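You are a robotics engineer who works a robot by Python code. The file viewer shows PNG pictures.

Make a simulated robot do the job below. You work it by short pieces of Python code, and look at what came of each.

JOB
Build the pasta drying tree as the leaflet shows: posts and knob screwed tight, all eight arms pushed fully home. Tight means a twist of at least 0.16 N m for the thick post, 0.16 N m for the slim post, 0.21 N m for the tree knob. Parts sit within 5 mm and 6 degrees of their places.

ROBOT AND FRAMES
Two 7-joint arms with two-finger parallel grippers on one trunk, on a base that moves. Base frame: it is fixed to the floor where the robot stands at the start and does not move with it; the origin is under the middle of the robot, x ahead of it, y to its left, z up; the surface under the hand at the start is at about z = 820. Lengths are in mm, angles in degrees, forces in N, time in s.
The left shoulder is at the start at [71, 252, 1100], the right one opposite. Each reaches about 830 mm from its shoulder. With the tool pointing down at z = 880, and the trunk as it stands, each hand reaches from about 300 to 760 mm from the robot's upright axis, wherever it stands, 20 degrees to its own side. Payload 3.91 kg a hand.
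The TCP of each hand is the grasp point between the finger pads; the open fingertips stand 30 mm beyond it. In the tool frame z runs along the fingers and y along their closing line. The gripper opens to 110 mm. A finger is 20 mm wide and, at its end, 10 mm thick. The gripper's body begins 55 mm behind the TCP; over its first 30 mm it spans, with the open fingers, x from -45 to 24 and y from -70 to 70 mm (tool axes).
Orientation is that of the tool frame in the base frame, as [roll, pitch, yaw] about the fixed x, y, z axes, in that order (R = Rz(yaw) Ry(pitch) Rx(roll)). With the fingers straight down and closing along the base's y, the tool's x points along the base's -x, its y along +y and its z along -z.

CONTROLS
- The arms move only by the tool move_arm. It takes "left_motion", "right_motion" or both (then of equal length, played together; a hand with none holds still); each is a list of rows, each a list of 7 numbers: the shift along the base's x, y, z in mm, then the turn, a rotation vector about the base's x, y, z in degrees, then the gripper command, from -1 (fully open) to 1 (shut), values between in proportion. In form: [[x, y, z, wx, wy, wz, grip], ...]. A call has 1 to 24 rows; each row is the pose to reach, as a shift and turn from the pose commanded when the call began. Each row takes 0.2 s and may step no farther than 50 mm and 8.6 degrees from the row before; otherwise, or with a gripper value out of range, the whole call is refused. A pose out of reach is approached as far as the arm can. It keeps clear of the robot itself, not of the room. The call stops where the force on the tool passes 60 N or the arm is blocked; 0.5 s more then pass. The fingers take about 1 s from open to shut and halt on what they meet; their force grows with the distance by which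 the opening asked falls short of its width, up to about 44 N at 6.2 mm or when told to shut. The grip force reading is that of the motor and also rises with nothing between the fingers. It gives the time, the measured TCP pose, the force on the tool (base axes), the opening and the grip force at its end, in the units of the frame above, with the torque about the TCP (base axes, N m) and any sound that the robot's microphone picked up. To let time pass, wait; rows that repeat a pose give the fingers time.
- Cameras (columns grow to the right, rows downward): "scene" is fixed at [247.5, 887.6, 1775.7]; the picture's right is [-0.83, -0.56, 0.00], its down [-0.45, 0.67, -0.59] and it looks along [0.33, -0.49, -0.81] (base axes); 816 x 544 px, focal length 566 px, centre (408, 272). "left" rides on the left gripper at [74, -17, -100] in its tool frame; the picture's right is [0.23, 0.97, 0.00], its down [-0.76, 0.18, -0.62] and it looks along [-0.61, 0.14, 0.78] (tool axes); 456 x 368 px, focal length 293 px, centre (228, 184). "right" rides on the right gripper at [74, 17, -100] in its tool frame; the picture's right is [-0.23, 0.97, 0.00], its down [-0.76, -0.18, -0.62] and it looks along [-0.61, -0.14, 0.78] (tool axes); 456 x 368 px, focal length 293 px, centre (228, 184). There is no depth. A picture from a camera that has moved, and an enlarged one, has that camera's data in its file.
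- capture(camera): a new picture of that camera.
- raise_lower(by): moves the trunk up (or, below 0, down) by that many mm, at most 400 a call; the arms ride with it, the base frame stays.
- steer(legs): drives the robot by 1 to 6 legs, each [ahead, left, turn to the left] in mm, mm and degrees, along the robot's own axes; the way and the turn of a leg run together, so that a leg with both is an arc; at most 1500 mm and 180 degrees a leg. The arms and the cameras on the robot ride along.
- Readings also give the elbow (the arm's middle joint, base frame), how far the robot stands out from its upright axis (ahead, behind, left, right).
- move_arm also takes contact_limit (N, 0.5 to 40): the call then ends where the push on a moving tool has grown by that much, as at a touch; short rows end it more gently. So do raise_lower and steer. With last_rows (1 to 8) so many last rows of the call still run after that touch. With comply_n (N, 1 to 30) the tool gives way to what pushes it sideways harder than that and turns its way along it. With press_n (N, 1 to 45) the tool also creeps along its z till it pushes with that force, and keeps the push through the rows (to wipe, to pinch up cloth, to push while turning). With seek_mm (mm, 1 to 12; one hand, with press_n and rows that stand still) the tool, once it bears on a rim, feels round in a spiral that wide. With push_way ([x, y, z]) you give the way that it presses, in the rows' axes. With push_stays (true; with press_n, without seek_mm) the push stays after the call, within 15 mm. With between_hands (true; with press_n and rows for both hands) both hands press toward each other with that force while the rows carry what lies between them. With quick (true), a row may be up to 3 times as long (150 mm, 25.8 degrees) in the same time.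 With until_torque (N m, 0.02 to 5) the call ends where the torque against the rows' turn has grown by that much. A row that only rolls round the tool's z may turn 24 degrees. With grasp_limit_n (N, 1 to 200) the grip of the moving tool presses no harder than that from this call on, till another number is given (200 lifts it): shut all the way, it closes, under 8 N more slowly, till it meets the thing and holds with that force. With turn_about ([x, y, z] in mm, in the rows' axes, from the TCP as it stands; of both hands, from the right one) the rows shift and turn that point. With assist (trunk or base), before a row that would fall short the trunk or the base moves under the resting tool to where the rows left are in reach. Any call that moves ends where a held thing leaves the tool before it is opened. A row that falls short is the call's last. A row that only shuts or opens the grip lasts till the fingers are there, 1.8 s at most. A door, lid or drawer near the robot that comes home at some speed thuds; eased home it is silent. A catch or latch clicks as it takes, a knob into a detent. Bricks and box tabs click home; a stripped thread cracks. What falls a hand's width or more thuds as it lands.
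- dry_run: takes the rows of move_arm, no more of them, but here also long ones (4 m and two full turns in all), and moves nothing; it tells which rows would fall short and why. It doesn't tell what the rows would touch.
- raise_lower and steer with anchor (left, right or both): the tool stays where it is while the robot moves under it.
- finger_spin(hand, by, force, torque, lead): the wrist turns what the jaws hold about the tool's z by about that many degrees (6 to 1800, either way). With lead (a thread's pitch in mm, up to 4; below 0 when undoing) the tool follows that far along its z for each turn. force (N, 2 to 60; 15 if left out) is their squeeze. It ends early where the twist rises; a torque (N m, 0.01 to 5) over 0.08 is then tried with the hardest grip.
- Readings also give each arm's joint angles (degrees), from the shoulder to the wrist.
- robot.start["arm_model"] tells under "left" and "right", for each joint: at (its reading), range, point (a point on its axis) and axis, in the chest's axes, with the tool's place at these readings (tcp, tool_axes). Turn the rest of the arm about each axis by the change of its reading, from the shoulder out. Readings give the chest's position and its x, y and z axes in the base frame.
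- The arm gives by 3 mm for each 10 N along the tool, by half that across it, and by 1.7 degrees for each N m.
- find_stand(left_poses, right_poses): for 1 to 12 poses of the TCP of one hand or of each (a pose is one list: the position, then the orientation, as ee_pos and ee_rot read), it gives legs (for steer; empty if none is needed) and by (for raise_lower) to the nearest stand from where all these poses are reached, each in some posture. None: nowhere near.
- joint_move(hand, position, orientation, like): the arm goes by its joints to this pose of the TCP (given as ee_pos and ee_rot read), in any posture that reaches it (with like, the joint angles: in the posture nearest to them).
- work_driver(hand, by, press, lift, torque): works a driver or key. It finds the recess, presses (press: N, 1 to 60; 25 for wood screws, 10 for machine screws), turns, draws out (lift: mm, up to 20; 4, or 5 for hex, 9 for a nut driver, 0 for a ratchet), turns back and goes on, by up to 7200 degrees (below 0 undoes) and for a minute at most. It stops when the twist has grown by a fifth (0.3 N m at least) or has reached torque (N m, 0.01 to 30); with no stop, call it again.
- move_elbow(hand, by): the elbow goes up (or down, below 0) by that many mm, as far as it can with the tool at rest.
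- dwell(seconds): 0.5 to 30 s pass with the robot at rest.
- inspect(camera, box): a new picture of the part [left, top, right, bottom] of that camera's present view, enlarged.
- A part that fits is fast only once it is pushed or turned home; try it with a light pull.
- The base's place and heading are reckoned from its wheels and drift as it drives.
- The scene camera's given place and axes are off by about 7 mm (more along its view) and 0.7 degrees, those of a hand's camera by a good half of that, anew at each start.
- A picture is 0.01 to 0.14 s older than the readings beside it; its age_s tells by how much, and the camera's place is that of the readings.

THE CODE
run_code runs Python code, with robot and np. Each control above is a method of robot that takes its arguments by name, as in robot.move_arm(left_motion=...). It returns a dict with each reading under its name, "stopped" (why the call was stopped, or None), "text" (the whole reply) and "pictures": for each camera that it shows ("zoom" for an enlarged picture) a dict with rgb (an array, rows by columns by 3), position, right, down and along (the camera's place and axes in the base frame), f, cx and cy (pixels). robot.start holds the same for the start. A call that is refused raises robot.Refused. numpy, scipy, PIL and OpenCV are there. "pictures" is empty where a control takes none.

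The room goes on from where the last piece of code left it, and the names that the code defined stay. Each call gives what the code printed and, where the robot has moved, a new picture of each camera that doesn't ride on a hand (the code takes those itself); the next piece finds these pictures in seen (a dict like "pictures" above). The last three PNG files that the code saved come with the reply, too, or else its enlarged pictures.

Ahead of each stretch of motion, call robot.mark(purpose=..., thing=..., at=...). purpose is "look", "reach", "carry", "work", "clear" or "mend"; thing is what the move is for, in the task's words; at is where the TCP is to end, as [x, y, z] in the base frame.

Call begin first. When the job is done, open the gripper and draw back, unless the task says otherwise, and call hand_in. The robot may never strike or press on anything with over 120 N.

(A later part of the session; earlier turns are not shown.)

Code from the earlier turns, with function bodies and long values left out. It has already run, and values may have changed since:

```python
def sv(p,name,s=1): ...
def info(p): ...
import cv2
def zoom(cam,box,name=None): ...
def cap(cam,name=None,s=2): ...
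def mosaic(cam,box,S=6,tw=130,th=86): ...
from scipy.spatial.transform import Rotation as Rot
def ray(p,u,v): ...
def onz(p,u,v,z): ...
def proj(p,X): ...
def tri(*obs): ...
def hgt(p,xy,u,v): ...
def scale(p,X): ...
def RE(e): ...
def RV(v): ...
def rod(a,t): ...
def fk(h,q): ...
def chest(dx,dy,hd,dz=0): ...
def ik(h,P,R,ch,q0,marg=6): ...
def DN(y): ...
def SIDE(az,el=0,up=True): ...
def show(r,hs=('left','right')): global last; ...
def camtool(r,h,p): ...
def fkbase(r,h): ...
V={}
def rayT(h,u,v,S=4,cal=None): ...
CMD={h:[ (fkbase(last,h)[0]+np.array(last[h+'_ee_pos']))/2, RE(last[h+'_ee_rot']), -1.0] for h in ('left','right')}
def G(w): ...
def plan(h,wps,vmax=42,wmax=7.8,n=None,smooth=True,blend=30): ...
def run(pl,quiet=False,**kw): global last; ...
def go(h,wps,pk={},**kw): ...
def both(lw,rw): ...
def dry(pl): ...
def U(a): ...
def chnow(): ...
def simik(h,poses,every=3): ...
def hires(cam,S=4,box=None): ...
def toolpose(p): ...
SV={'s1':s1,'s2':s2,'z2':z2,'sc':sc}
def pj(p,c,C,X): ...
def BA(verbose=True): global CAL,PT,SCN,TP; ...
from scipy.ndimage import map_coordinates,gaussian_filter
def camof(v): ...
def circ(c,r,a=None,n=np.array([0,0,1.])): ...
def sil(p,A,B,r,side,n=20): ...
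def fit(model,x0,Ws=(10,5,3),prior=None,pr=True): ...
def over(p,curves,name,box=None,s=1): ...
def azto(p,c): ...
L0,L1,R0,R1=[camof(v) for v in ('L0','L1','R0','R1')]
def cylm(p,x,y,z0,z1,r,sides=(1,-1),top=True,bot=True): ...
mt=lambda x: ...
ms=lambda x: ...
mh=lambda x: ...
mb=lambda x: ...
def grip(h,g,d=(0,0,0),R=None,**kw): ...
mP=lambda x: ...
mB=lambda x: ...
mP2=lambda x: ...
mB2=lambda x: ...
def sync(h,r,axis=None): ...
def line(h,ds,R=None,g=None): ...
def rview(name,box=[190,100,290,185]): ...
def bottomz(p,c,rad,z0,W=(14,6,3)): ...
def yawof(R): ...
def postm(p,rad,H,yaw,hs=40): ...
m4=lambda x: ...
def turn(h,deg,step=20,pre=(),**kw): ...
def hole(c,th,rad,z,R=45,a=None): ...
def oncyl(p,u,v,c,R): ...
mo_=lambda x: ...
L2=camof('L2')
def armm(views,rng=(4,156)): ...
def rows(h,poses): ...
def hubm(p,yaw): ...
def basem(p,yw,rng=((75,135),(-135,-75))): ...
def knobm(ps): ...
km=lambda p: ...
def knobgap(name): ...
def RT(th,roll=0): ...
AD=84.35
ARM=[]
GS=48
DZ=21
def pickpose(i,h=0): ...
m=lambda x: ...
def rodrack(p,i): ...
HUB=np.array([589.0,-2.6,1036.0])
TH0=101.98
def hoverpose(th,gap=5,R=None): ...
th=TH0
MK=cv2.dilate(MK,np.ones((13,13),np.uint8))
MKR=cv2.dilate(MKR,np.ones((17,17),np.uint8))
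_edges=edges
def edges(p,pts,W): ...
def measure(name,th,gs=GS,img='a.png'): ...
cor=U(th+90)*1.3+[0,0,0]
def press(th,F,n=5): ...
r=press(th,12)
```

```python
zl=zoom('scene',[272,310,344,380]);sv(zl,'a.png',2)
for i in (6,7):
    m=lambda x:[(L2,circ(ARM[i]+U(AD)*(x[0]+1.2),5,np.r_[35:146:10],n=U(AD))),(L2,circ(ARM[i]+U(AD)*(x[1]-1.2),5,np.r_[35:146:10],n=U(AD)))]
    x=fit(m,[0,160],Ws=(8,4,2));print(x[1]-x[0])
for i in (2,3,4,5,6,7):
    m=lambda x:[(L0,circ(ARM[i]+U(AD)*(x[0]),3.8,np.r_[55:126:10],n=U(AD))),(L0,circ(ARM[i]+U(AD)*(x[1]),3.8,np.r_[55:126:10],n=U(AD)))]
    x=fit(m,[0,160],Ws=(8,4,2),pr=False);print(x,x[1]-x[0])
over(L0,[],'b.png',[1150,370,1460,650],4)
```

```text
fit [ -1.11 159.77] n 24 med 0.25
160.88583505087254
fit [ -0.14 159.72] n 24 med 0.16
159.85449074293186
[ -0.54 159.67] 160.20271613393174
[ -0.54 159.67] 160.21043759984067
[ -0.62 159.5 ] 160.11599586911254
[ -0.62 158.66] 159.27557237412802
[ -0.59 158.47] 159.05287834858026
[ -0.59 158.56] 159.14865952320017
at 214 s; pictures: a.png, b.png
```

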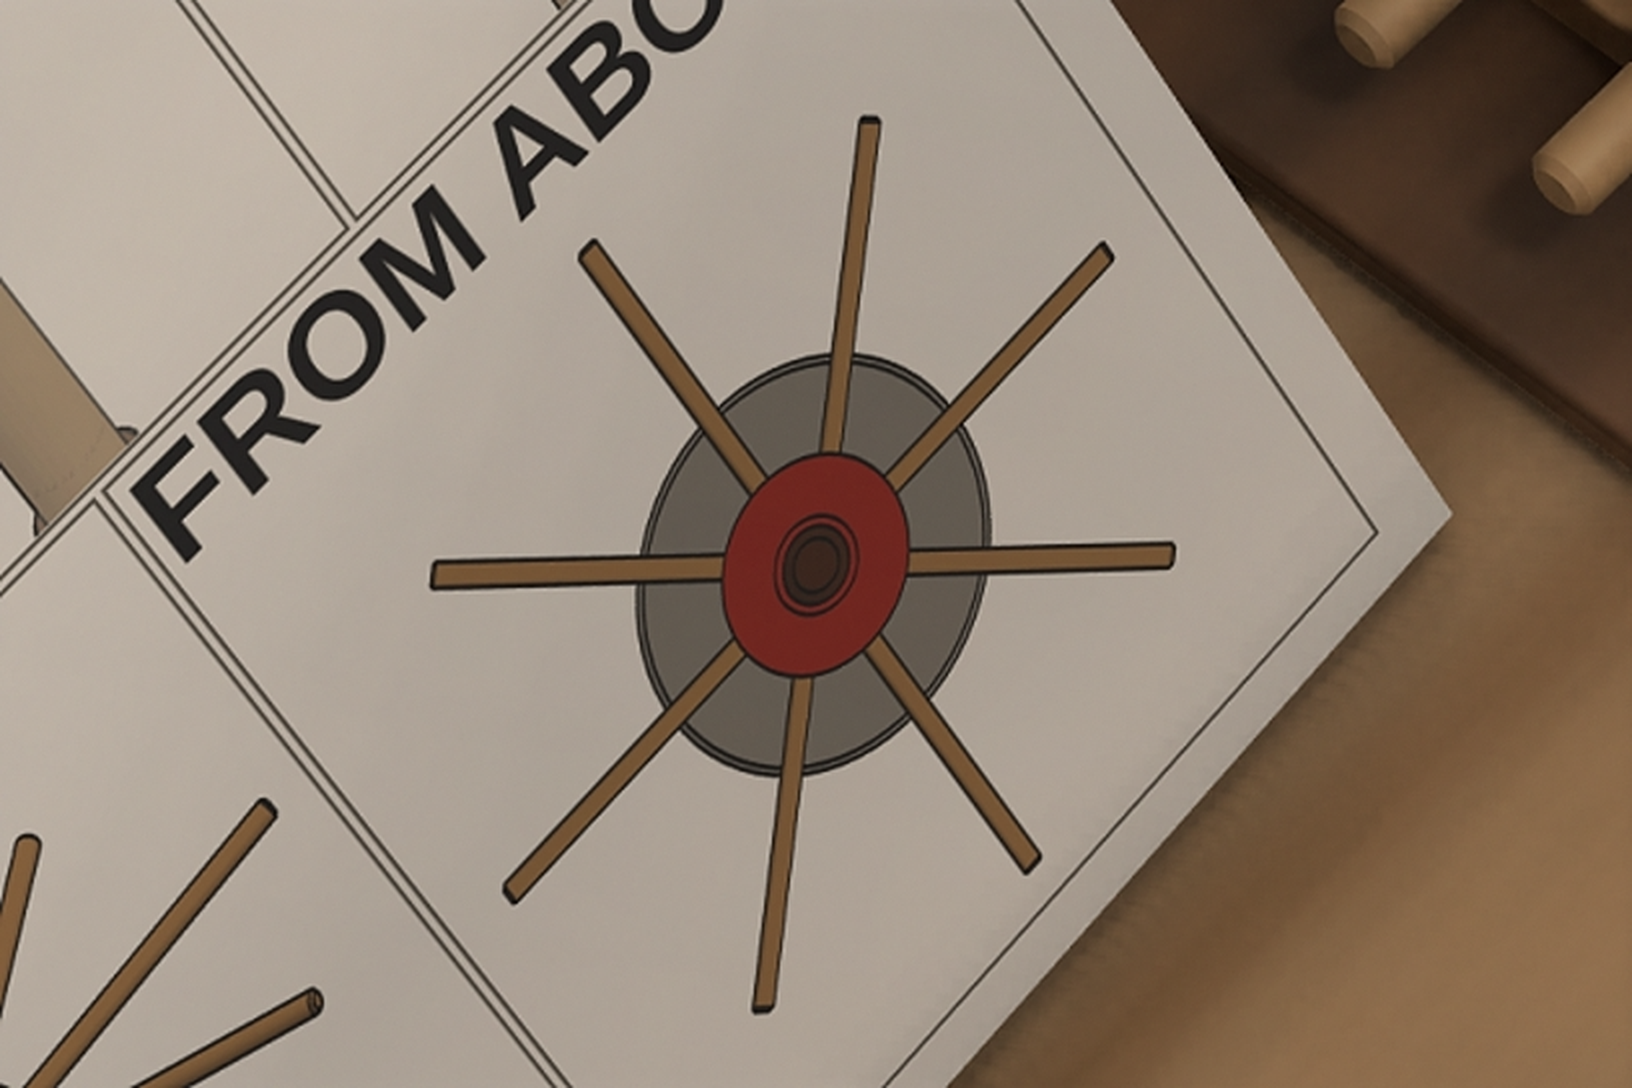

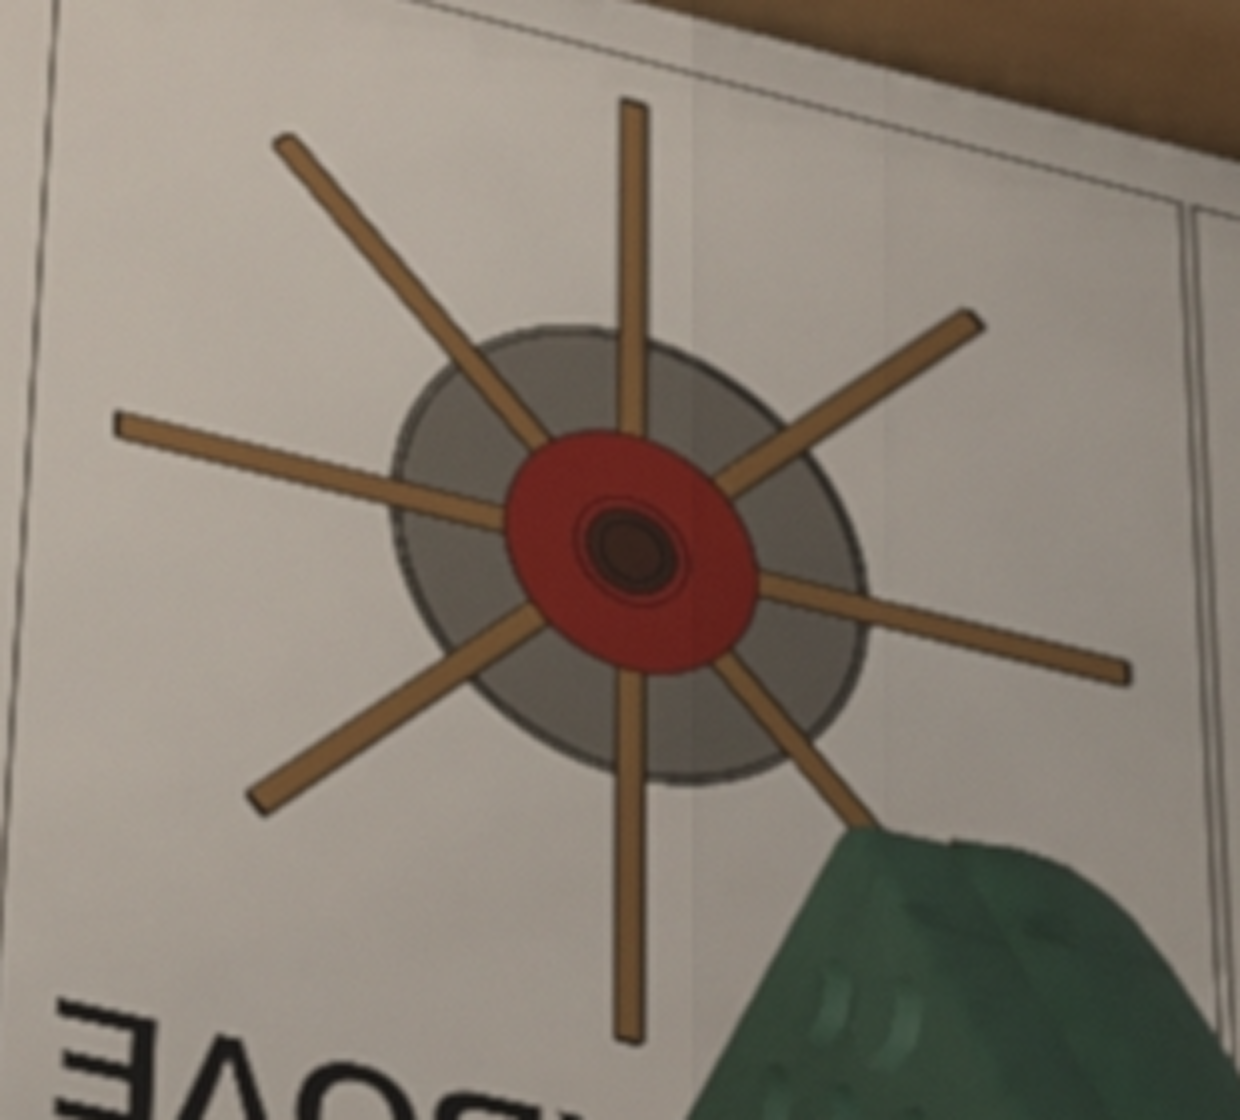

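```python
def pull(th,F=2,n=6):
    r=robot.move_arm(left_motion=[[0,0,0,0,0,0,1]]*n,press_n=F,push_way=[float(v) for v in U(th)]);show(r);sync('left',r,U(th))
    print('pull',np.array(r['left_ft_force'])@U(th),'depth by pose',45+GS-(CMD['left'][0]+CMD['left'][1][:,2]*DZ-HUB)@U(th));return r
r=pull(th)
V['E']=hires('left');M3=measure('E',th)
```

```text
t 215.4 stopped: None
  left [573.8, 66.4, 1055.7] [179.8, 0.1, 101.9] F [1.8, 0.1, 0.5] T [0.01, -0.02, 0.1] w 8.3 43.9 q [108.5, 25.9, -83.3, 112.7, 92.5, -96.1, 8.9] el [528.2, 370.9, 1211.7]
  right [589.3, -2.7, 904.7] [-106.2, -89.9, -11.5] F [-3.3, -3.2, 4.3] T [-0.15, -0.13, 0.13] w 36.5 44.0 q [36.1, 33.9, -56.9, 108.4, -48.8, 5.5, -98.2] el [318.3, -417.5, 938.2]
  left_mean force [1.68, 1.46, -0.58]
  right_mean force [-0.86, -1.79, 3.77]
  left joints allow a turn about the tool's z of [180.0, -160.0]
  stops so far 1, the hardest at 92 N
pull -0.2758044208199279 depth by pose 22.4145259021698
fit [589.81  -2.03 842.62] n 243 med 0.24
fit [ 589.86   -3.03 1034.94  102.05] n 76 med 0.25
rod in tool y,z,yaw,pitch [-0.1  20.25 -0.01  0.17]  rod dir err (lat,up deg) [-0.02 -0.28]
tip-hole (radial,lateral,up): by base [-23.38   0.7    1.11] by hub [-22.38   0.54   1.09] by pose [-22.99  -0.21   0.03]
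at 215 s; pictures: scene, a.png
```

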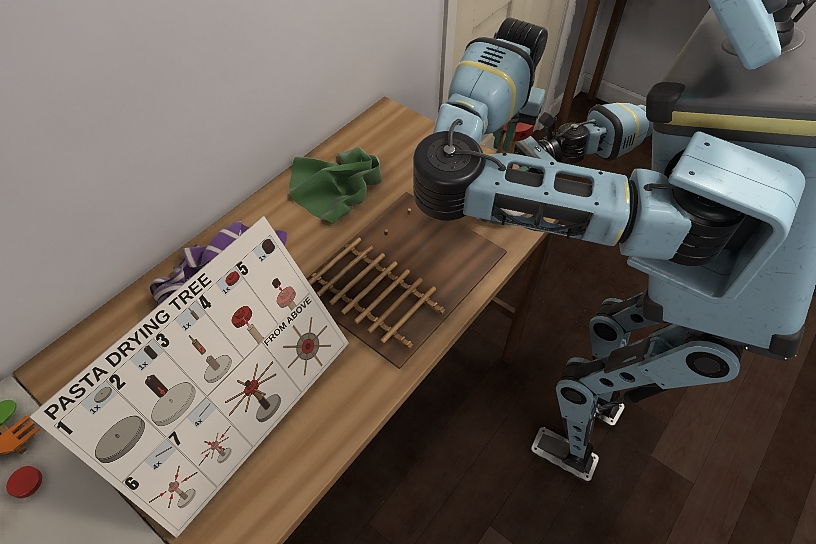

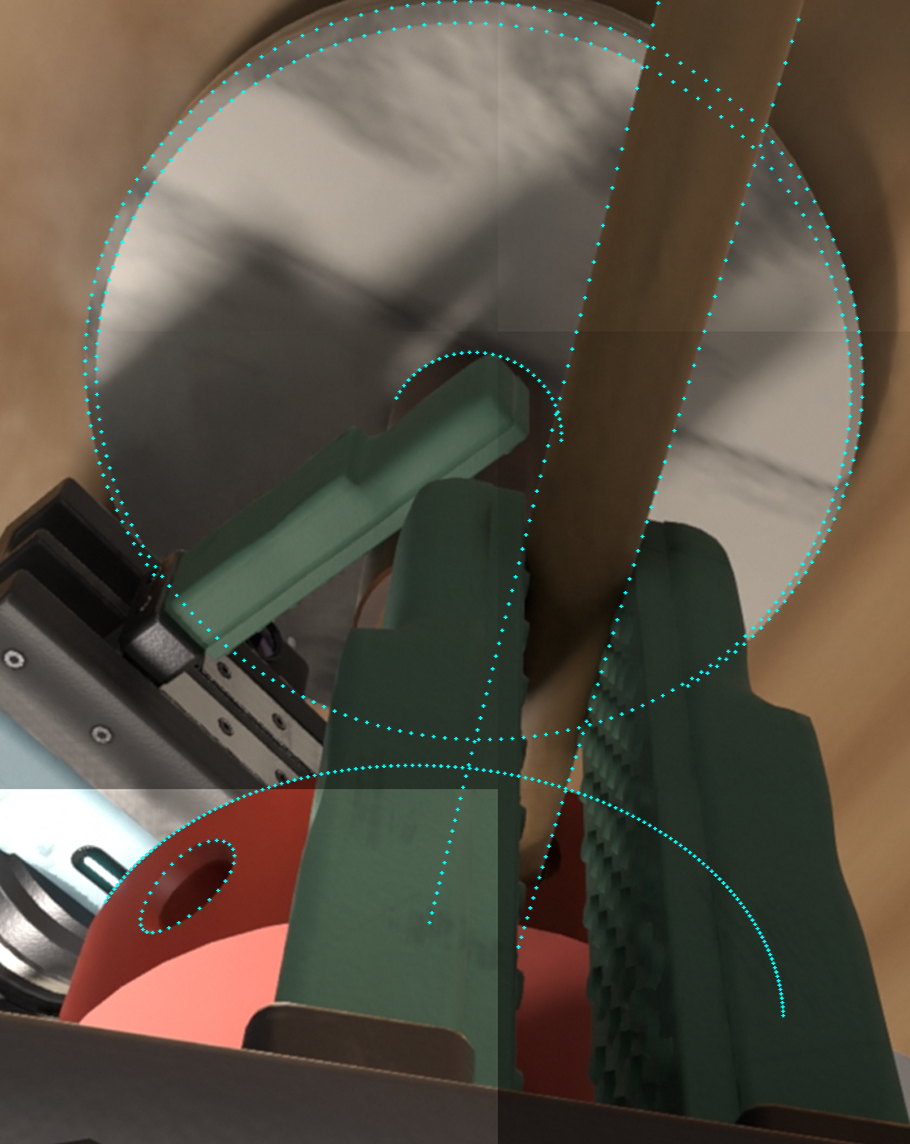

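```python
r=robot.move_arm(right_motion=[[0,0,0,0,0,0,1]]*3,press_n=22,push_way=[0,0,-1],push_stays=True);show(r,('right',))
r=press(th,25,n=8)
V['E']=hires('left');M3=measure('E',th)
```

```text
t 216.2 stopped: None
  right [589.2, -2.7, 904.6] [-11.4, -89.8, -106.4] F [-1.0, -3.1, 24.1] T [-0.26, 0.12, 0.13] w 36.5 44.7 q [35.6, 33.5, -56.3, 108.0, -49.0, 6.2, -98.4] el [315.2, -414.2, 935.8]
  left_mean force [3.31, -0.03, -0.57]
  right_mean force [-0.7, -3.04, 16.72]
  right_still pressing with 22
  right joints allow a turn about the tool's z of [360.0, -90.0]
  stops so far 1, the hardest at 92 N
t 218.3 stopped: None
  left [576.1, 60.0, 1058.9] [179.9, -1.2, 102.2] F [-1.0, 22.3, 2.2] T [0.39, 0.05, 0.03] w 8.3 44.2 q [108.8, 23.7, -83.5, 110.5, 92.7, -97.3, 9.2] el [531.6, 362.2, 1212.4]
  right [589.5, -3.2, 908.2] [-23.1, -89.0, -94.8] F [0.9, -11.2, 22.0] T [0.35, 0.13, 0.16] w 36.5 43.4 q [34.0, 32.8, -54.1, 107.8, -48.7, 7.7, -99.1] el [311.0, -411.5, 930.8]
  left_mean force [-0.76, 17.68, 3.07]
  right_mean force [0.29, -8.07, 22.1]
  right_still pressing with 22
  left joints allow a turn about the tool's z of [180.0, -160.0]
  stops so far 1, the hardest at 92 N
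depth by pose 29.68746731394949
fit [590.23  -2.85 844.8 ] n 248 med 0.27
fit [ 593.12    2.46 1037.1   107.41] n 50 med 1.48
rod in tool y,z,yaw,pitch [-0.01 20.88 -0.09  0.33]  rod dir err (lat,up deg) [0.31 0.82]
tip-hole (radial,lateral,up): by base [-28.68   0.48  -0.5 ] by hub [-33.28   4.41  -0.5 ] by pose [-29.18  -0.67   0.6 ]
at 218 s; pictures: scene, a.png
```

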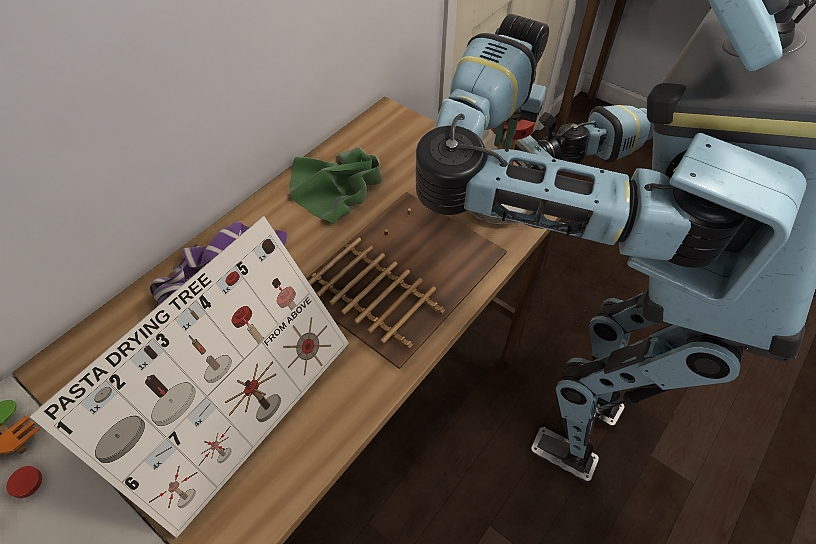

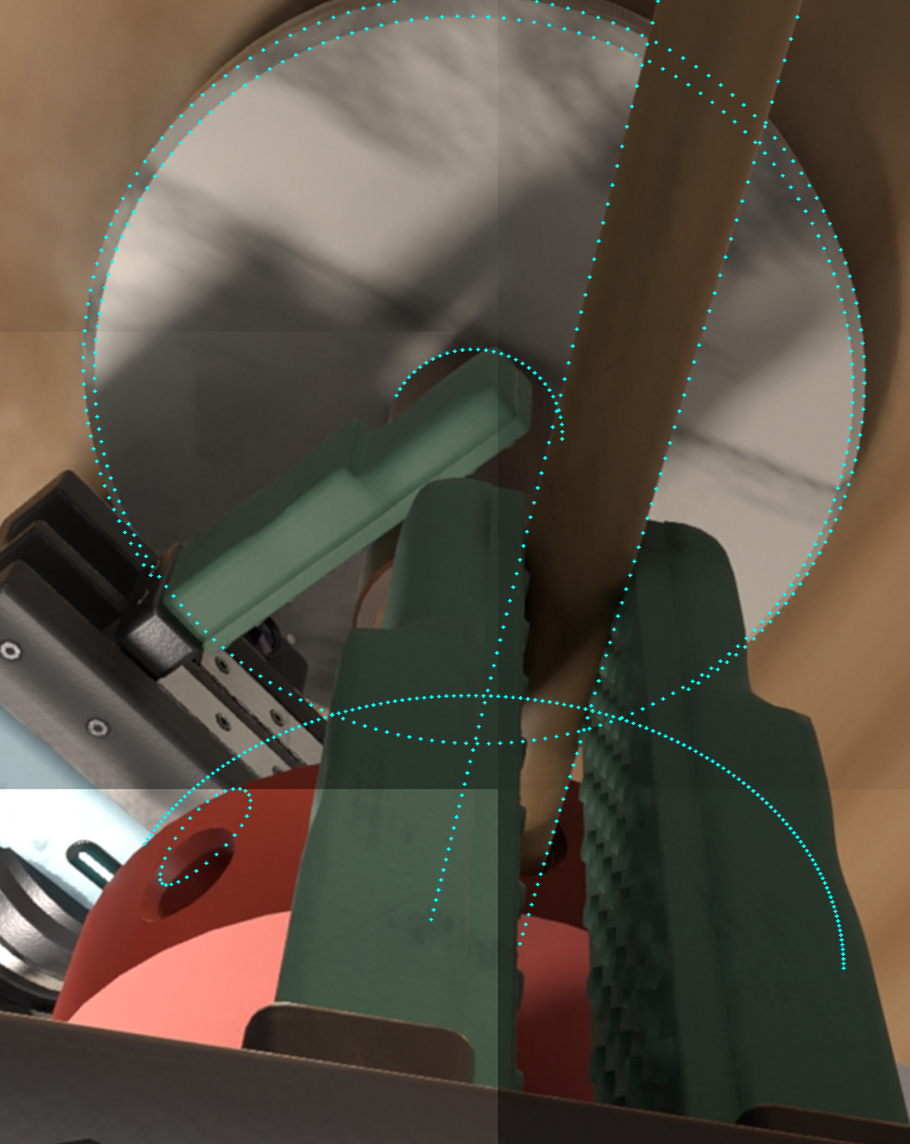

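```python
def depth(name,th,gs=GS,d0=24.5,img='a.png'):
    V[name]=hires('left',box=[130,130,270,250]);p=camof(name)
    mk=np.zeros((1056,1824),np.uint8);sub=MKR[520:1000,520:1080];mk[:480,:560]=sub;p['mask']=mk
    c=p['P']+p['R']@[0,0,DZ];h0=c-p['R'][:,0]*(45+gs-d0)
    ax=p['R'][:,0];up=np.array([0,0,1.])-ax*ax[2];up/=np.linalg.norm(up);B=np.c_[ax,np.cross(up,ax),up]
    def mh(x):
        return [(p,h0+circ(x[:3]-[0,0,12],44.95,np.r_[-70:70:1.])@B.T),(p,h0+circ(x[:3]+[0,0,12],44.95,np.r_[-70:70:1.])@B.T),(p,h0+hole(x,x[3]+45,6.35,x[2])@B.T)]
    x=fit(mh,[0,0,0,0],Ws=(18,8,3),prior=np.array([5,1,.5,1]),pr=False);print('depth by camera %.2f'%(d0+x[0]),'hub lat,up,turn',x[1:])
    if img: over(p,[c for q,c in mh(x)],img,s=1.5)
    return d0+x[0]
depth('E',th,img='b.png')
r=pull(th,2,n=8)
depth('E',th)
```

```text
depth by camera 23.84 hub lat,up,turn [ 0.01 -0.12 -0.51]
t 220.1 stopped: None
  left [574.7, 65.5, 1055.6] [179.7, -0.1, 102.1] F [4.0, -1.0, -3.1] T [0.12, -0.05, 0.1] w 8.3 43.9 q [108.3, 25.7, -83.1, 112.4, 92.3, -96.5, 8.9] el [528.7, 370.3, 1209.0]
  right [589.8, -2.8, 905.3] [11.4, -89.4, -129.2] F [-0.7, -3.6, 20.6] T [-0.13, 0.07, -0.07] w 36.5 44.1 q [35.0, 33.1, -55.4, 107.9, -49.1, 6.8, -98.9] el [312.3, -413.3, 933.2]
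  left_mean force [3.32, 2.3, -1.91]
  right_mean force [-0.26, -2.89, 21.85]
  right_still pressing with 22
  left joints allow a turn about the tool's z of [180.0, -160.0]
  stops so far 1, the hardest at 92 N
pull -1.808501076947028 depth by pose 23.167621187054365
depth by camera 21.61 hub lat,up,turn [-0.09 -0.79 -0.42]
at 220 s; pictures: scene, b.png, a.png
```

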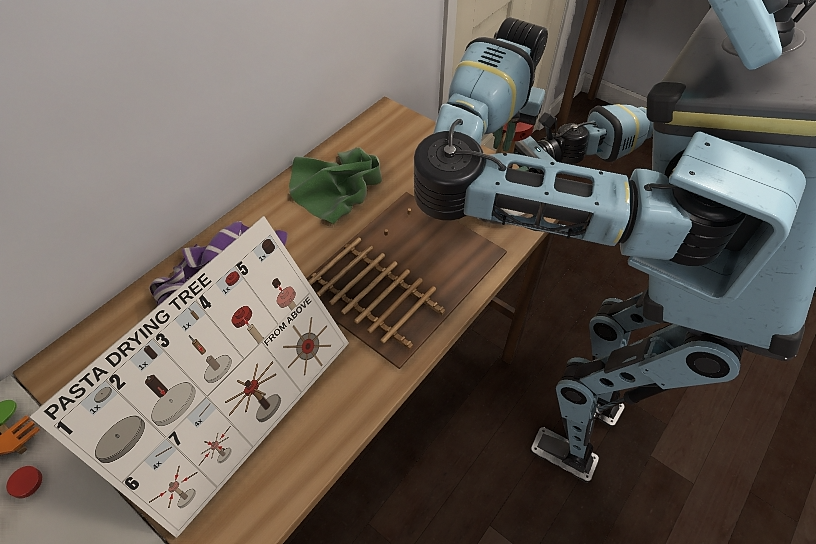

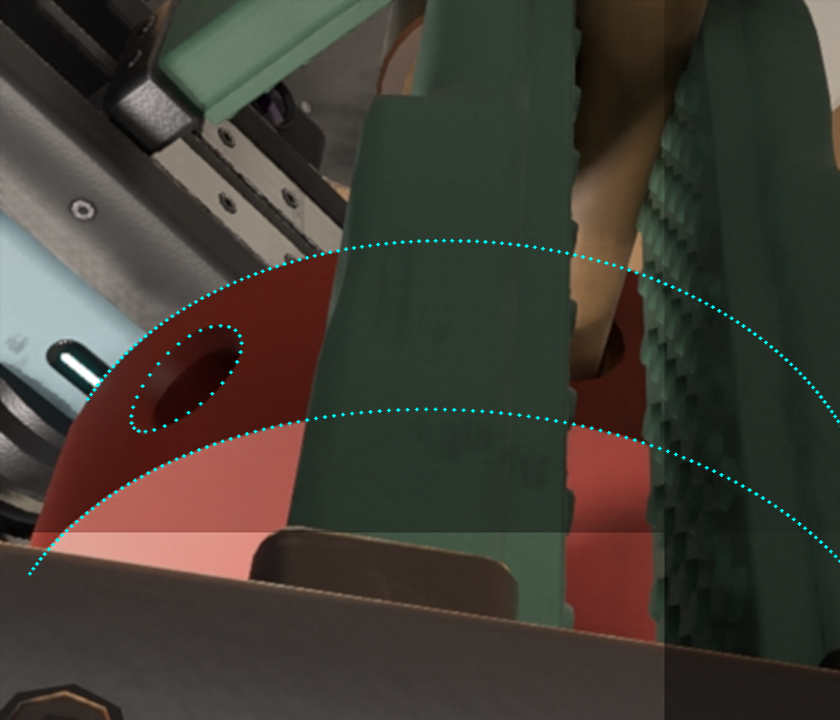

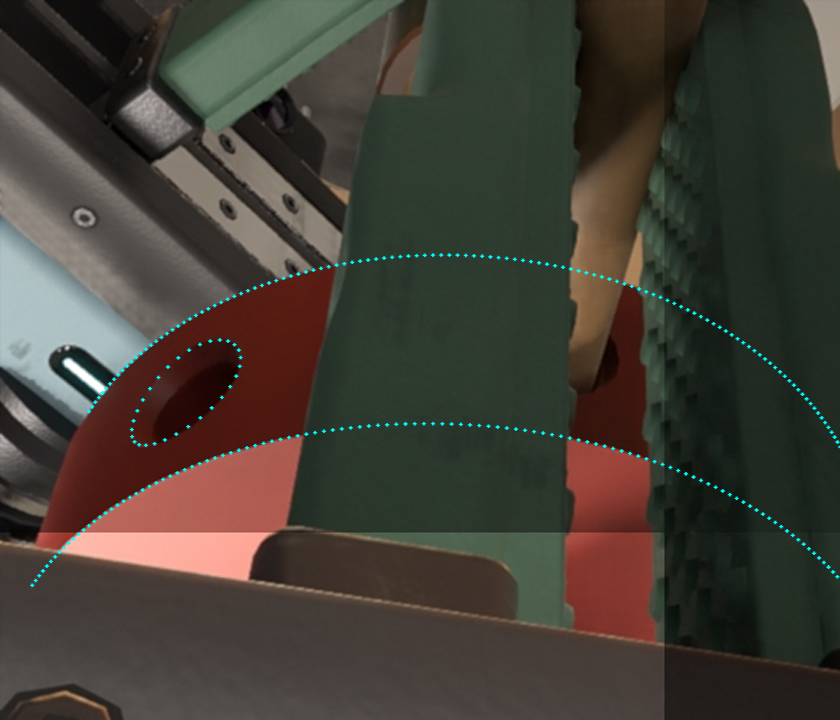

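```python
r=robot.move_arm(right_motion=[[0,0,0,0,0,0,1]]*3,press_n=5,push_way=[0,0,-1]);show(r,('right',))
def press(th,F,n=5,cor=(0,0,0)):
    cor=[float(v) for v in cor]
    r=robot.move_arm(left_motion=[[*cor,0,0,0,1]]*n,press_n=F,push_way=[float(v) for v in -U(th)]);show(r);CMD['left'][0]=CMD['left'][0]+cor;sync('left',r,U(th))
    print('force (radial,lat,up)',np.array([U(th),U(th+90),[0,0,1]])@r['left_ft_force'],'depth by pose',45+GS-(CMD['left'][0]+CMD['left'][1][:,2]*DZ-HUB)@U(th));return r
r=press(th,6,n=5,cor=-U(th+90)*.55+[0,0,-.4])
dd=depth('E',th)
```

```text
t 220.9 stopped: None
  right [589.9, -2.8, 905.4] [10.1, -89.5, -127.9] F [-0.4, -0.2, 3.8] T [0.11, -0.2, 0.07] w 36.5 43.9 q [35.1, 33.2, -55.6, 108.1, -49.1, 6.6, -98.8] el [312.3, -413.3, 933.2]
  left_mean force [2.95, -0.86, -2.43]
  right_mean force [-0.37, -1.42, 8.64]
  right joints allow a turn about the tool's z of [360.0, -100.0]
  stops so far 1, the hardest at 92 N
t 222.2 stopped: None
  left [575.7, 62.6, 1056.3] [179.8, -0.2, 102.0] F [-1.0, 6.5, -0.1] T [0.13, 0.02, 0.05] w 8.3 43.9 q [108.3, 25.0, -83.1, 111.8, 92.4, -96.6, 8.9] el [528.4, 366.6, 1212.0]
  right [589.9, -3.0, 905.4] [-2.2, -89.4, -115.8] F [-0.8, -6.1, 5.7] T [-0.25, 0.02, 0.24] w 36.5 44.0 q [34.8, 33.1, -55.2, 108.0, -49.1, 6.9, -98.8] el [313.9, -413.7, 930.5]
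  left_mean force [0.85, 3.41, -1.31]
  right_mean force [0.28, -2.24, 3.16]
  left joints allow a turn about the tool's z of [180.0, -160.0]
  stops so far 1, the hardest at 92 N
force (radial,lat,up) [ 6.57 -0.37 -0.1 ] depth by pose 26.46776009659726
depth by camera 24.27 hub lat,up,turn [-0.16 -0.03 -0.28]
at 222 s; pictures: scene, a.png
```

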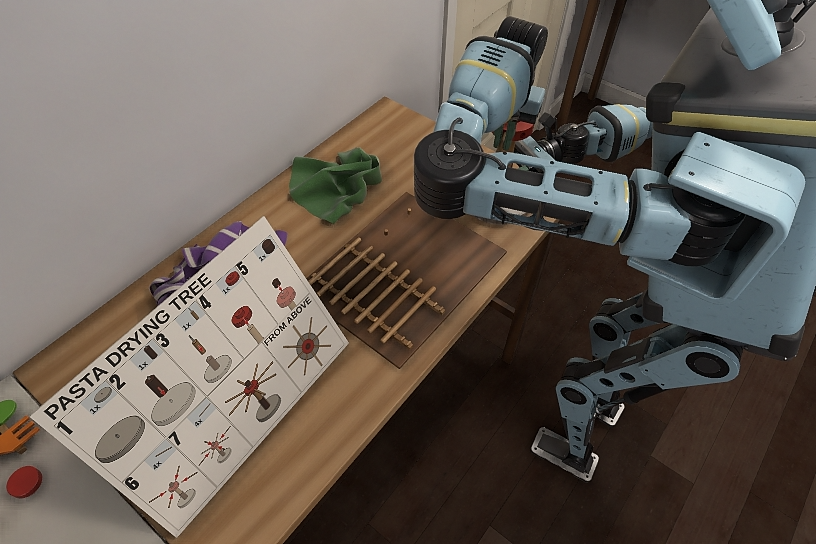

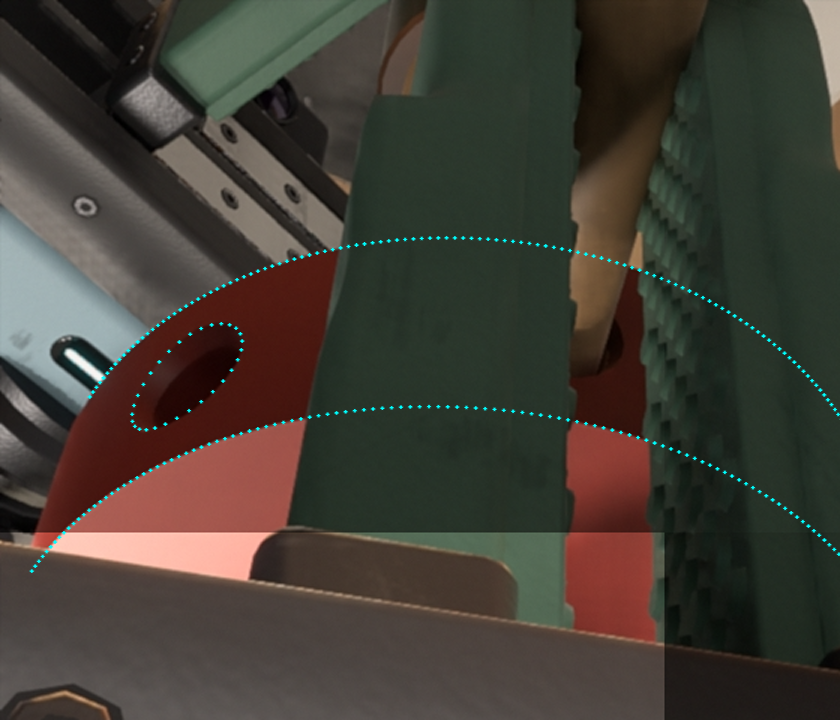

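```python
DONE=[]
def segd(P,A,B):
    d=B-A;t=np.clip((P-A)@d/(d@d),0,1);return np.linalg.norm(P-A-t[:,None]*d,axis=1)
def cyld(P,r,z0,z1):
    dr=np.linalg.norm(P[:,:2]-HUB[:2],axis=1)-r;dz=np.maximum(z0-P[:,2],P[:,2]-z1)
    return np.where((dr<0)&(dz<0),np.maximum(dr,dz),np.hypot(np.maximum(dr,0),np.maximum(dz,0)))
def box(xs,ys,zs): return np.array(np.meshgrid(xs,ys,zs)).reshape(3,-1).T
HP=np.r_[box([-10,0,10],[-23,-12,12,23],[30,15,0,-20,-40]),box(np.linspace(-45,24,6),np.linspace(-72,72,11),[-55,-75,-100]),box([55,80,100],[-40,-17,5],[-88,-125])]
RP=box(np.linspace(-GS,160-GS,33),[-5,0,5],[DZ-5,DZ+5])
def clearance(poses,rod):
    out=[];prev=CMD['left']
    for p,R,g in poses:
        m=1e9
        for a in (.33,.66,1):
            Ra=RV(a*Rot.from_matrix(R@prev[1].T).as_rotvec(degrees=True))@prev[1]
            P=(np.r_[HP,RP] if rod else HP)@Ra.T+prev[0]+a*(p-prev[0])
            ds=[cyld(P,45,1024,1048),cyld(P,20,844,1092)]+[segd(P,HUB+U(t)*45,HUB+U(t)*181)-5 for t in DONE]+[segd(P,np.array([640,500,820.]),np.array([800,485,1075.]))]
            m=min(m,np.min(ds))
        out.append(int(m));prev=(p,R,g)
    return out
def backpath(i,th):
    p0=CMD['left'][0];R0_=CMD['left'][1];far=abs(th-75)>100;zt=1142 if far else 1095
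    gate=np.array([pickpose(i)[0]*.7+HUB[0]*.3,275,1092])
    w=[(p0-R0_[:,2]*28,None,None)]
    if far: w+=[(np.r_[(HUB+U(th)*62)[:2],zt],DN(th+(AD-th)*.2),None),(np.r_[(HUB+U(80)*70)[:2],zt],DN(th+(AD-th)*.45),None)]
    elif abs(th-75)>60: w+=[(np.r_[(HUB+U(th+(AD-th)*.4)*115)[:2],zt],DN(th+(AD-th)*.3),None)]
    return w+[(gate,DN(th+(AD-th)*(.75 if abs(th-AD)>60 else .9)),None),(pickpose(i,85),DN(AD),None),(pickpose(i,25),None,None)]
def release_and_go(n,i,th):
    robot.mark(purpose='clear',thing='arm %d'%n,at=[float(v) for v in CMD['left'][0]+[0,0,30]])
    grip('left',G(24),quiet=True)
    if th not in DONE: DONE.append(th)
    robot.mark(purpose='reach',thing='arm %d'%(n+1),at=[float(v) for v in pickpose(i)])
    pp=plan('left',backpath(i,th),blend=14);c=clearance(pp,False);print('clear',c);assert min(c)>=3
    r=run({'left':pp});show(r,('right',))
    V['A']=hires('left',box=[160,0,290,230]);p=camof('A');x,cs=rodrack(p,i);over(p,cs,'b.png')
    d=x[:3]+U(x[3])*GS+[0,0,DZ]-p['P'];print('to grasp',d);return x,d
DONE.append(th)
pp=plan('left',backpath(1,th),blend=14);print(np.round([p for p,_,_ in pp]),clearance(pp,False))
```

```text
[[ 574.   63. 1075.]
 [ 575.   93. 1086.]
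 [ 575.  132. 1087.]
 [ 576.  171. 1088.]
 [ 576.  210. 1090.]
 [ 577.  249. 1091.]
 [ 577.  282. 1081.]
 [ 575.  301. 1047.]
 [ 574.  321. 1014.]
 [ 573.  341.  980.]
 [ 572.  359.  946.]
 [ 572.  360.  907.]
 [ 572.  360.  888.]] [6, 11, 15, 16, 17, 40, 74, 100, 100, 107, 124, 135, 131]
at 222 s; pictures: none, as the robot has not moved
```

```python
def backpath(i,th):
    p0=CMD['left'][0];R0_=CMD['left'][1];far=abs(th-75)>100;zt=1144 if far else 1100
    gate=np.array([pickpose(i)[0]*.7+HUB[0]*.3,270,1095])
    w=[(p0-R0_[:,2]*40,None,None)]
    if far: w+=[(np.r_[(HUB+U(th)*55)[:2],zt],DN(th+(AD-th)*.1),None),(np.r_[(HUB+U(80)*60)[:2],zt],DN(th+(AD-th)*.32),None)]
    elif abs(th-75)>60: w+=[(np.r_[(HUB+U(th+(AD-th)*.5)*115)[:2],zt],DN(th+(AD-th)*.15),None)]
    return w+[(gate,DN(th+(AD-th)*.7),None),(pickpose(i,85),DN(AD),None),(pickpose(i,25),None,None)]
x,d=release_and_go(1,1,th)
zoom('scene',[420,60,600,200],'a.png');
```

```text
left read-cmd [0.94 0.47 0.  ] fk-cmd [ 0.86  1.19 -0.26] rot [ 0.33 -0.13 -0.18]
clear [6, 15, 25, 24, 24, 37, 68, 94, 98, 104, 122, 135, 131]
t 226.6 stopped: None
  left [571.4, 360.2, 887.8] [-179.7, -0.2, 84.3] F [-0.5, -0.7, 0.2] T [0.02, 0.02, 0.0] w 23.6 0.2 q [85.9, 70.0, -87.2, 114.7, 75.3, -77.1, -49.4] el [345.8, 553.5, 1152.6]
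  left joints allow a turn about the tool's z of [120.0, -220.0]
  stops so far 1, the hardest at 92 N
   left read-cmd [-0.51 -0.08  0.  ] fk-cmd [ 0.94 -2.31 -1.09] rot [ 0.23  0.28 -0.05]
t 226.6 stopped: None
  right [589.9, -2.8, 905.3] [-0.2, -89.6, -117.4] F [1.2, -1.5, 4.3] T [-0.03, -0.07, 0.12] w 36.5 43.9 q [35.1, 33.2, -55.7, 108.0, -49.1, 6.5, -98.6] el [313.7, -417.0, 935.0]
  left joints allow a turn about the tool's z of [120.0, -220.0]
  stops so far 1, the hardest at 92 N
fit [567.53 311.26 841.87  84.42] n 82 med 0.26
to grasp [ -0.41  -0.05 -24.63]
at 227 s; pictures: scene, b.png, a.png
```

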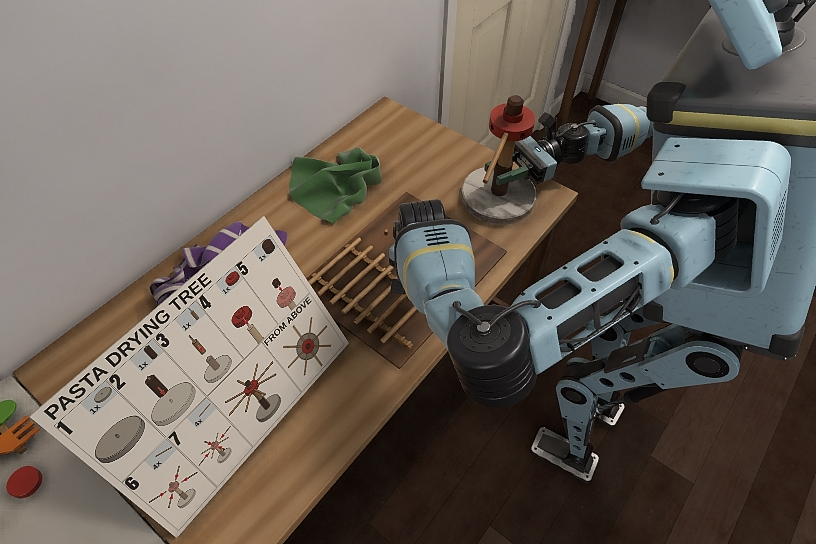

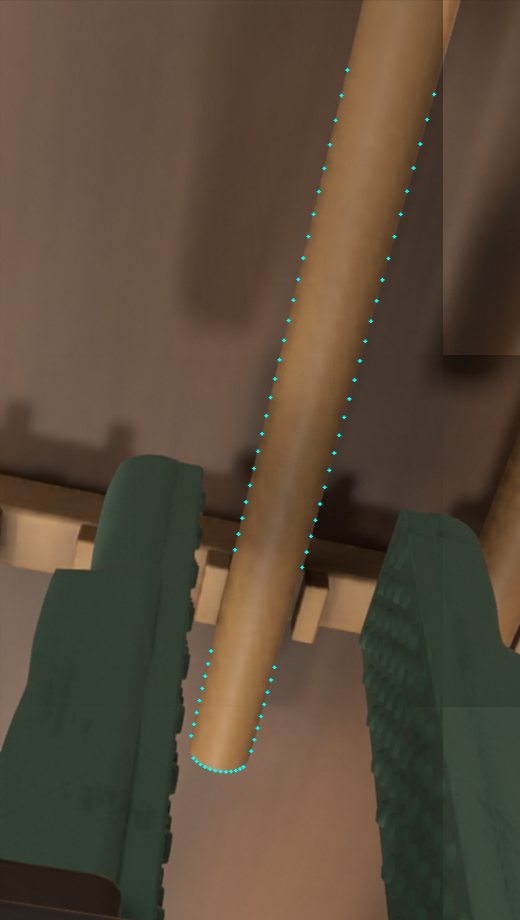

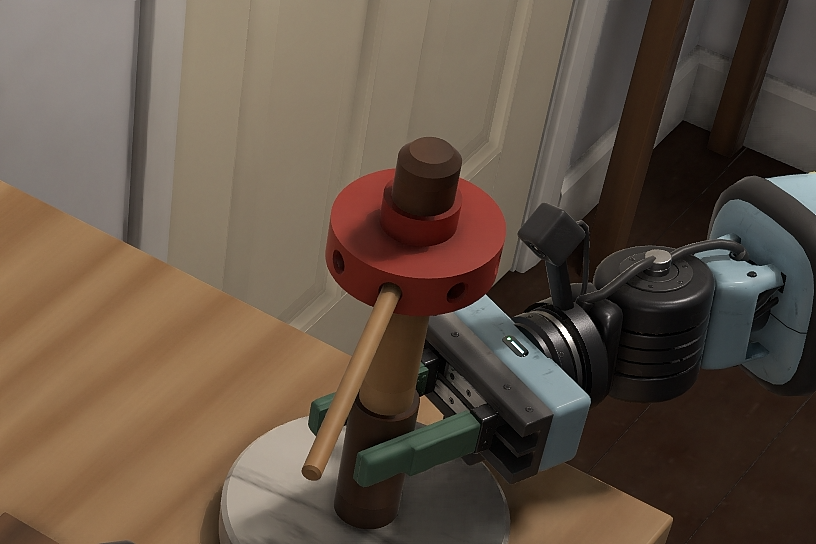

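```python
SV['t1']=zoom('scene',[420,60,600,200])
HUB=np.array([589.4,-2.8,1036.0])
def carrypath(i,th,R):
    p0=CMD['left'][0];far=abs(th-75)>100;zt=1144 if far else 1102
    gate=np.array([p0[0]*.7+HUB[0]*.3,290,1095]);Y=lambda k:DN(AD+(th-AD)*k)
    w=[(p0+[0,0,55],None,None),(gate,Y(.25),None)]
    H=hoverpose(th,5,R)
    if abs(th-75)>125: w+=[(np.r_[(HUB+U(80)*85)[:2],zt],Y(.55),None),(np.r_[H[:2],zt-8],R,None)]
    elif abs(th-75)>60: w+=[(np.r_[(HUB+U(th+(AD-th)*.45)*135)[:2],1105],Y(.7),None),(np.r_[(H+U(th)*5)[:2],1102],R,None)]
    else: w+=[(np.r_[(H+U(th)*12)[:2],1100],R,None)]
    return w+[(H,None,None)]
def pick_and_carry(n,i,x,d,th,R=None):
    R=DN(th) if R is None else R
    assert np.linalg.norm(d[:2])<3.5 and -28<d[2]<-20
    r=run({'left':line('left',[[d[0],d[1],d[2]*k] for k in (.3,.75,1)],R=DN(x[3]))},contact_limit=12,quiet=True);assert not r['stopped']
    r=grip('left',1);assert 7<r['left_grip_width']<11
    global PIT
    PIT=np.degrees(RE(r['left_ee_rot'])[2,0])
    robot.mark(purpose='carry',thing='arm %d'%n,at=[float(v) for v in hoverpose(th,5,R)])
    pp=plan('left',carrypath(i,th,R),blend=14);c=clearance(pp,True);print('clear',c);assert min(c)>=4
    t=robot.dry_run(left_motion=rows('left',pp[::-1][::2][::-1]))['text'];print(t);assert 'every row' in t
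    r=run({'left':pp});show(r,('right',));assert not r['stopped']
    V['C']=hires('left',box=[0,0,330,250]);return measure('C',th)
def measure(name,th,gs=GS,img='a.png'):
    p=camof(name);p['sm']=gaussian_filter(p['rgb'].astype(np.float32),(1,1,0));pr=dict(p);p['mask']=MKR;pr['mask']=MK
    def rodpts(x):
        c=p['P']+p['R']@np.array([0,x[0],x[1]]);d=p['R']@np.array([1,np.radians(x[2]),np.radians(x[3])]);return c,d/np.linalg.norm(d)
    def mr(x):
        c,d=rodpts([0,x[0],x[1],PIT]);return [(pr,sil(pr,c-d*38,c+d*62,5,s,70)) for s in (1,-1)]
    xr=fit(mr,[DZ,0],Ws=(10,5,2))
    mb=lambda x:[(p,circ(x,82,np.r_[0:360:2])),(p,circ(x-[0,0,3],85,th+np.r_[-130:130:2])),(p,circ(x,19,th+np.r_[-80:80:5]))]
    xb=fit(mb,[HUB[0],HUB[1],843.6],Ws=(5,3,2))
    mh=lambda x:[(p,circ(x[:3]-[0,0,12],44.95,th+np.r_[-70:70:1.]))]
    xh=fit(mh,np.array([xb[0],xb[1],xb[2]+192.5])-U(th),Ws=(10,5,3),prior=np.array([1,1,.15]))
    c,d=rodpts([0,xr[0],0,PIT]);tip=c-d*gs;B=np.array([U(th),U(th+90),[0,0,1]])
    eb=B@(tip-(xb+[0,0,192.5]))-[45,0,0];eh=B@(tip-xh[:3])-[45,0,0];ek=B@(tip-HUB)-[45,0,0]
    print('rod dir err (lat,up deg)',np.degrees((B@d)[1:]))
    print('tip-hole (radial,lateral,up): by base',eb,'by hub',eh,'by pose',ek)
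    over(p,[c for q,c in mr(xr)+mb(xb)+mh(xh)],img,[400,50,1300,980],1)
    return dict(xr=xr,xb=xb,xh=xh,eb=eb,eh=eh,ek=ek,dir=np.degrees((B@d)[1:]),B=B)
th=TH0+90
M=pick_and_carry(2,1,x,d,th)
```

```text
left read-cmd [-0.4  -0.13  0.63] fk-cmd [ 1.74 -2.02 -0.88] rot [ 0.12  0.19 -0.02]
t 228.6 stopped: None
  left [570.9, 359.9, 863.7] [-179.8, -0.1, 84.4] F [0.1, 0.0, 0.3] T [-0.02, 0.02, -0.01] w 8.6 44.2 q [83.3, 68.8, -88.1, 112.8, 73.0, -74.2, -49.4] el [350.3, 550.7, 1146.8]
  left_mean force [-0.27, -0.34, 0.08]
  right_mean force [0.78, -1.27, 4.75]
  left joints allow a turn about the tool's z of [120.0, -220.0]
  stops so far 1, the hardest at 92 N
   left read-cmd [-0.6  -0.33  0.53] fk-cmd [ 1.44 -2.58 -0.75] rot [ 0.12  0.19 -0.02]
clear [64, 77, 101, 102, 92, 80, 69, 45, 33, 31, 30, 38, 47, 42, 34, 30, 29, 7, 5]
every row is in reach
t 232.8 stopped: None
  left [495.0, -25.2, 1055.7] [179.6, 0.0, -168.2] F [0.1, 0.4, -0.8] T [0.0, -0.02, 0.01] w 8.6 44.5 q [114.5, 9.9, -88.5, 114.8, 96.6, -90.2, 116.8] el [546.8, 276.6, 1244.6]
  left joints allow a turn about the tool's z of [290.0, -80.0]
  stops so far 1, the hardest at 92 N
   left read-cmd [ 1.47 -2.06 -1.3 ] fk-cmd [ 1.65 -1.17 -0.71] rot [ 0.39  0.08 -0.18]
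t 232.8 stopped: None
  right [589.9, -2.8, 905.3] [-2.2, -89.6, -115.5] F [-1.5, -1.1, 5.4] T [-0.06, 0.03, 0.0] w 36.5 43.5 q [35.3, 33.4, -55.8, 108.1, -49.1, 6.4, -98.5] el [316.9, -414.3, 932.9]
  left joints allow a turn about the tool's z of [290.0, -80.0]
  stops so far 1, the hardest at 92 N
fit [20.76 -0.03] n 79 med 0.23
fit [589.23  -2.08 844.17] n 147 med 0.44
fit [ 589.32   -2.69 1036.65] n 36 med 0.21
rod dir err (lat,up deg) [-0.15 -0.17]
tip-hole (radial,lateral,up): by base [ 3.57  2.15 -1.34] by hub [ 3.54  1.54 -1.33] by pose [ 3.59  1.41 -0.68]
at 233 s; pictures: scene, a.png
```

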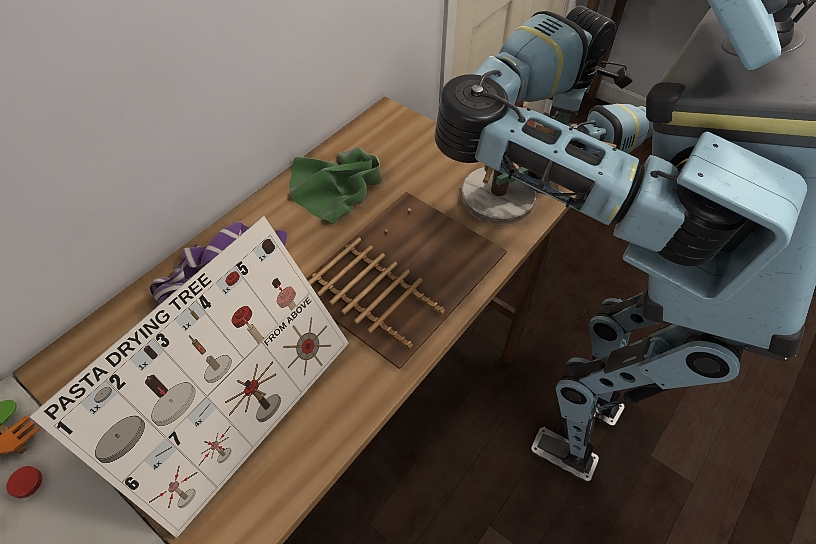

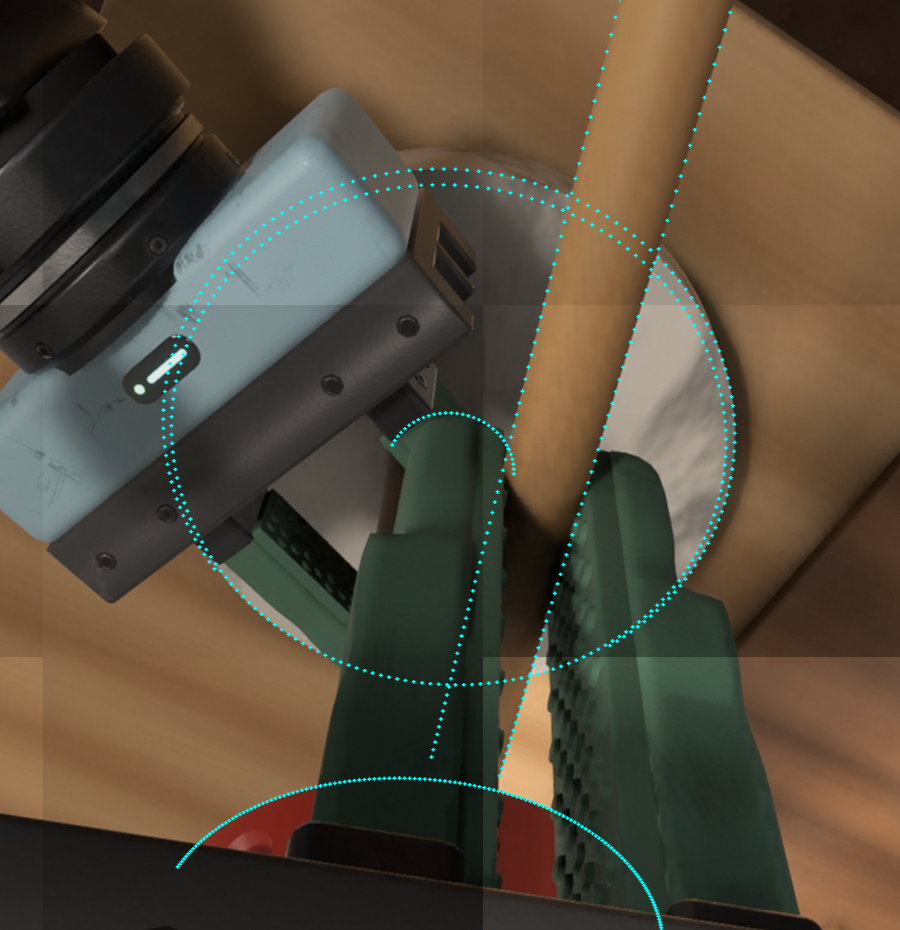

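```python
def insert(n,th,M,lat=None,up=None):
    lat=-(.6*M['eh'][1]+.2*M['eb'][1]+.2*M['ek'][1]) if lat is None else lat
    up=-(.55*M['eh'][2]+.45*M['ek'][2]) if up is None else up
    gap=M['eh'][0];cor=U(th+90)*lat+[0,0,up];print('cor',lat,up)
    robot.mark(purpose='work',thing='arm %d'%n,at=[float(v) for v in hoverpose(th,-24,CMD['left'][1])])
    r=run({'left':line('left',[cor-U(th)*s for s in (.5,gap,gap+4,gap+9,gap+14,gap+19,gap+23)])},contact_limit=7,quiet=True)
    B=np.array([U(th),U(th+90),[0,0,1]]);F=B@r['left_ft_force'];print('F',F)
    if r['stopped']: sync('left',r,U(th));return None
    k=np.where(np.abs(F)>1.2,F*.13,0)
    r=press(th,6,n=4,cor=B[1]*k[1]+B[2]*k[2])
    return depth('E',th),float(U(th)@r['left_ft_force'])
res=insert(2,th,M)
```

```text
cor -1.6345554986895787 1.0362088888341419
t 234.3 stopped: stopped in row 5 (left hand): the force on the tool changed by as much as was asked; the commanded pose now lies on the row's line, as far along as the tool got
  left [501.6, -20.1, 1056.2] [179.5, -0.5, -168.2] F [0.5, -0.3, -2.9] T [-0.05, 0.1, 0.01] w 8.6 44.0 q [114.2, 10.8, -88.2, 114.0, 97.0, -90.5, 115.1] el [548.9, 283.8, 1243.4]
  left joints allow a turn about the tool's z of [280.0, -80.0]
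  stops so far 1, the hardest at 92 N
  stopped in row 5 (left hand) the force on the tool changed by as much as was asked; the commanded pose now lies on the row's line, as far along as the tool got
   left read-cmd [-17.56  -4.07  -1.84] fk-cmd [-17.09  -4.66  -0.88] rot [ 0.39  0.59 -0.18]
F [-0.43  0.4  -2.9 ]
at 234 s; pictures: scene
```

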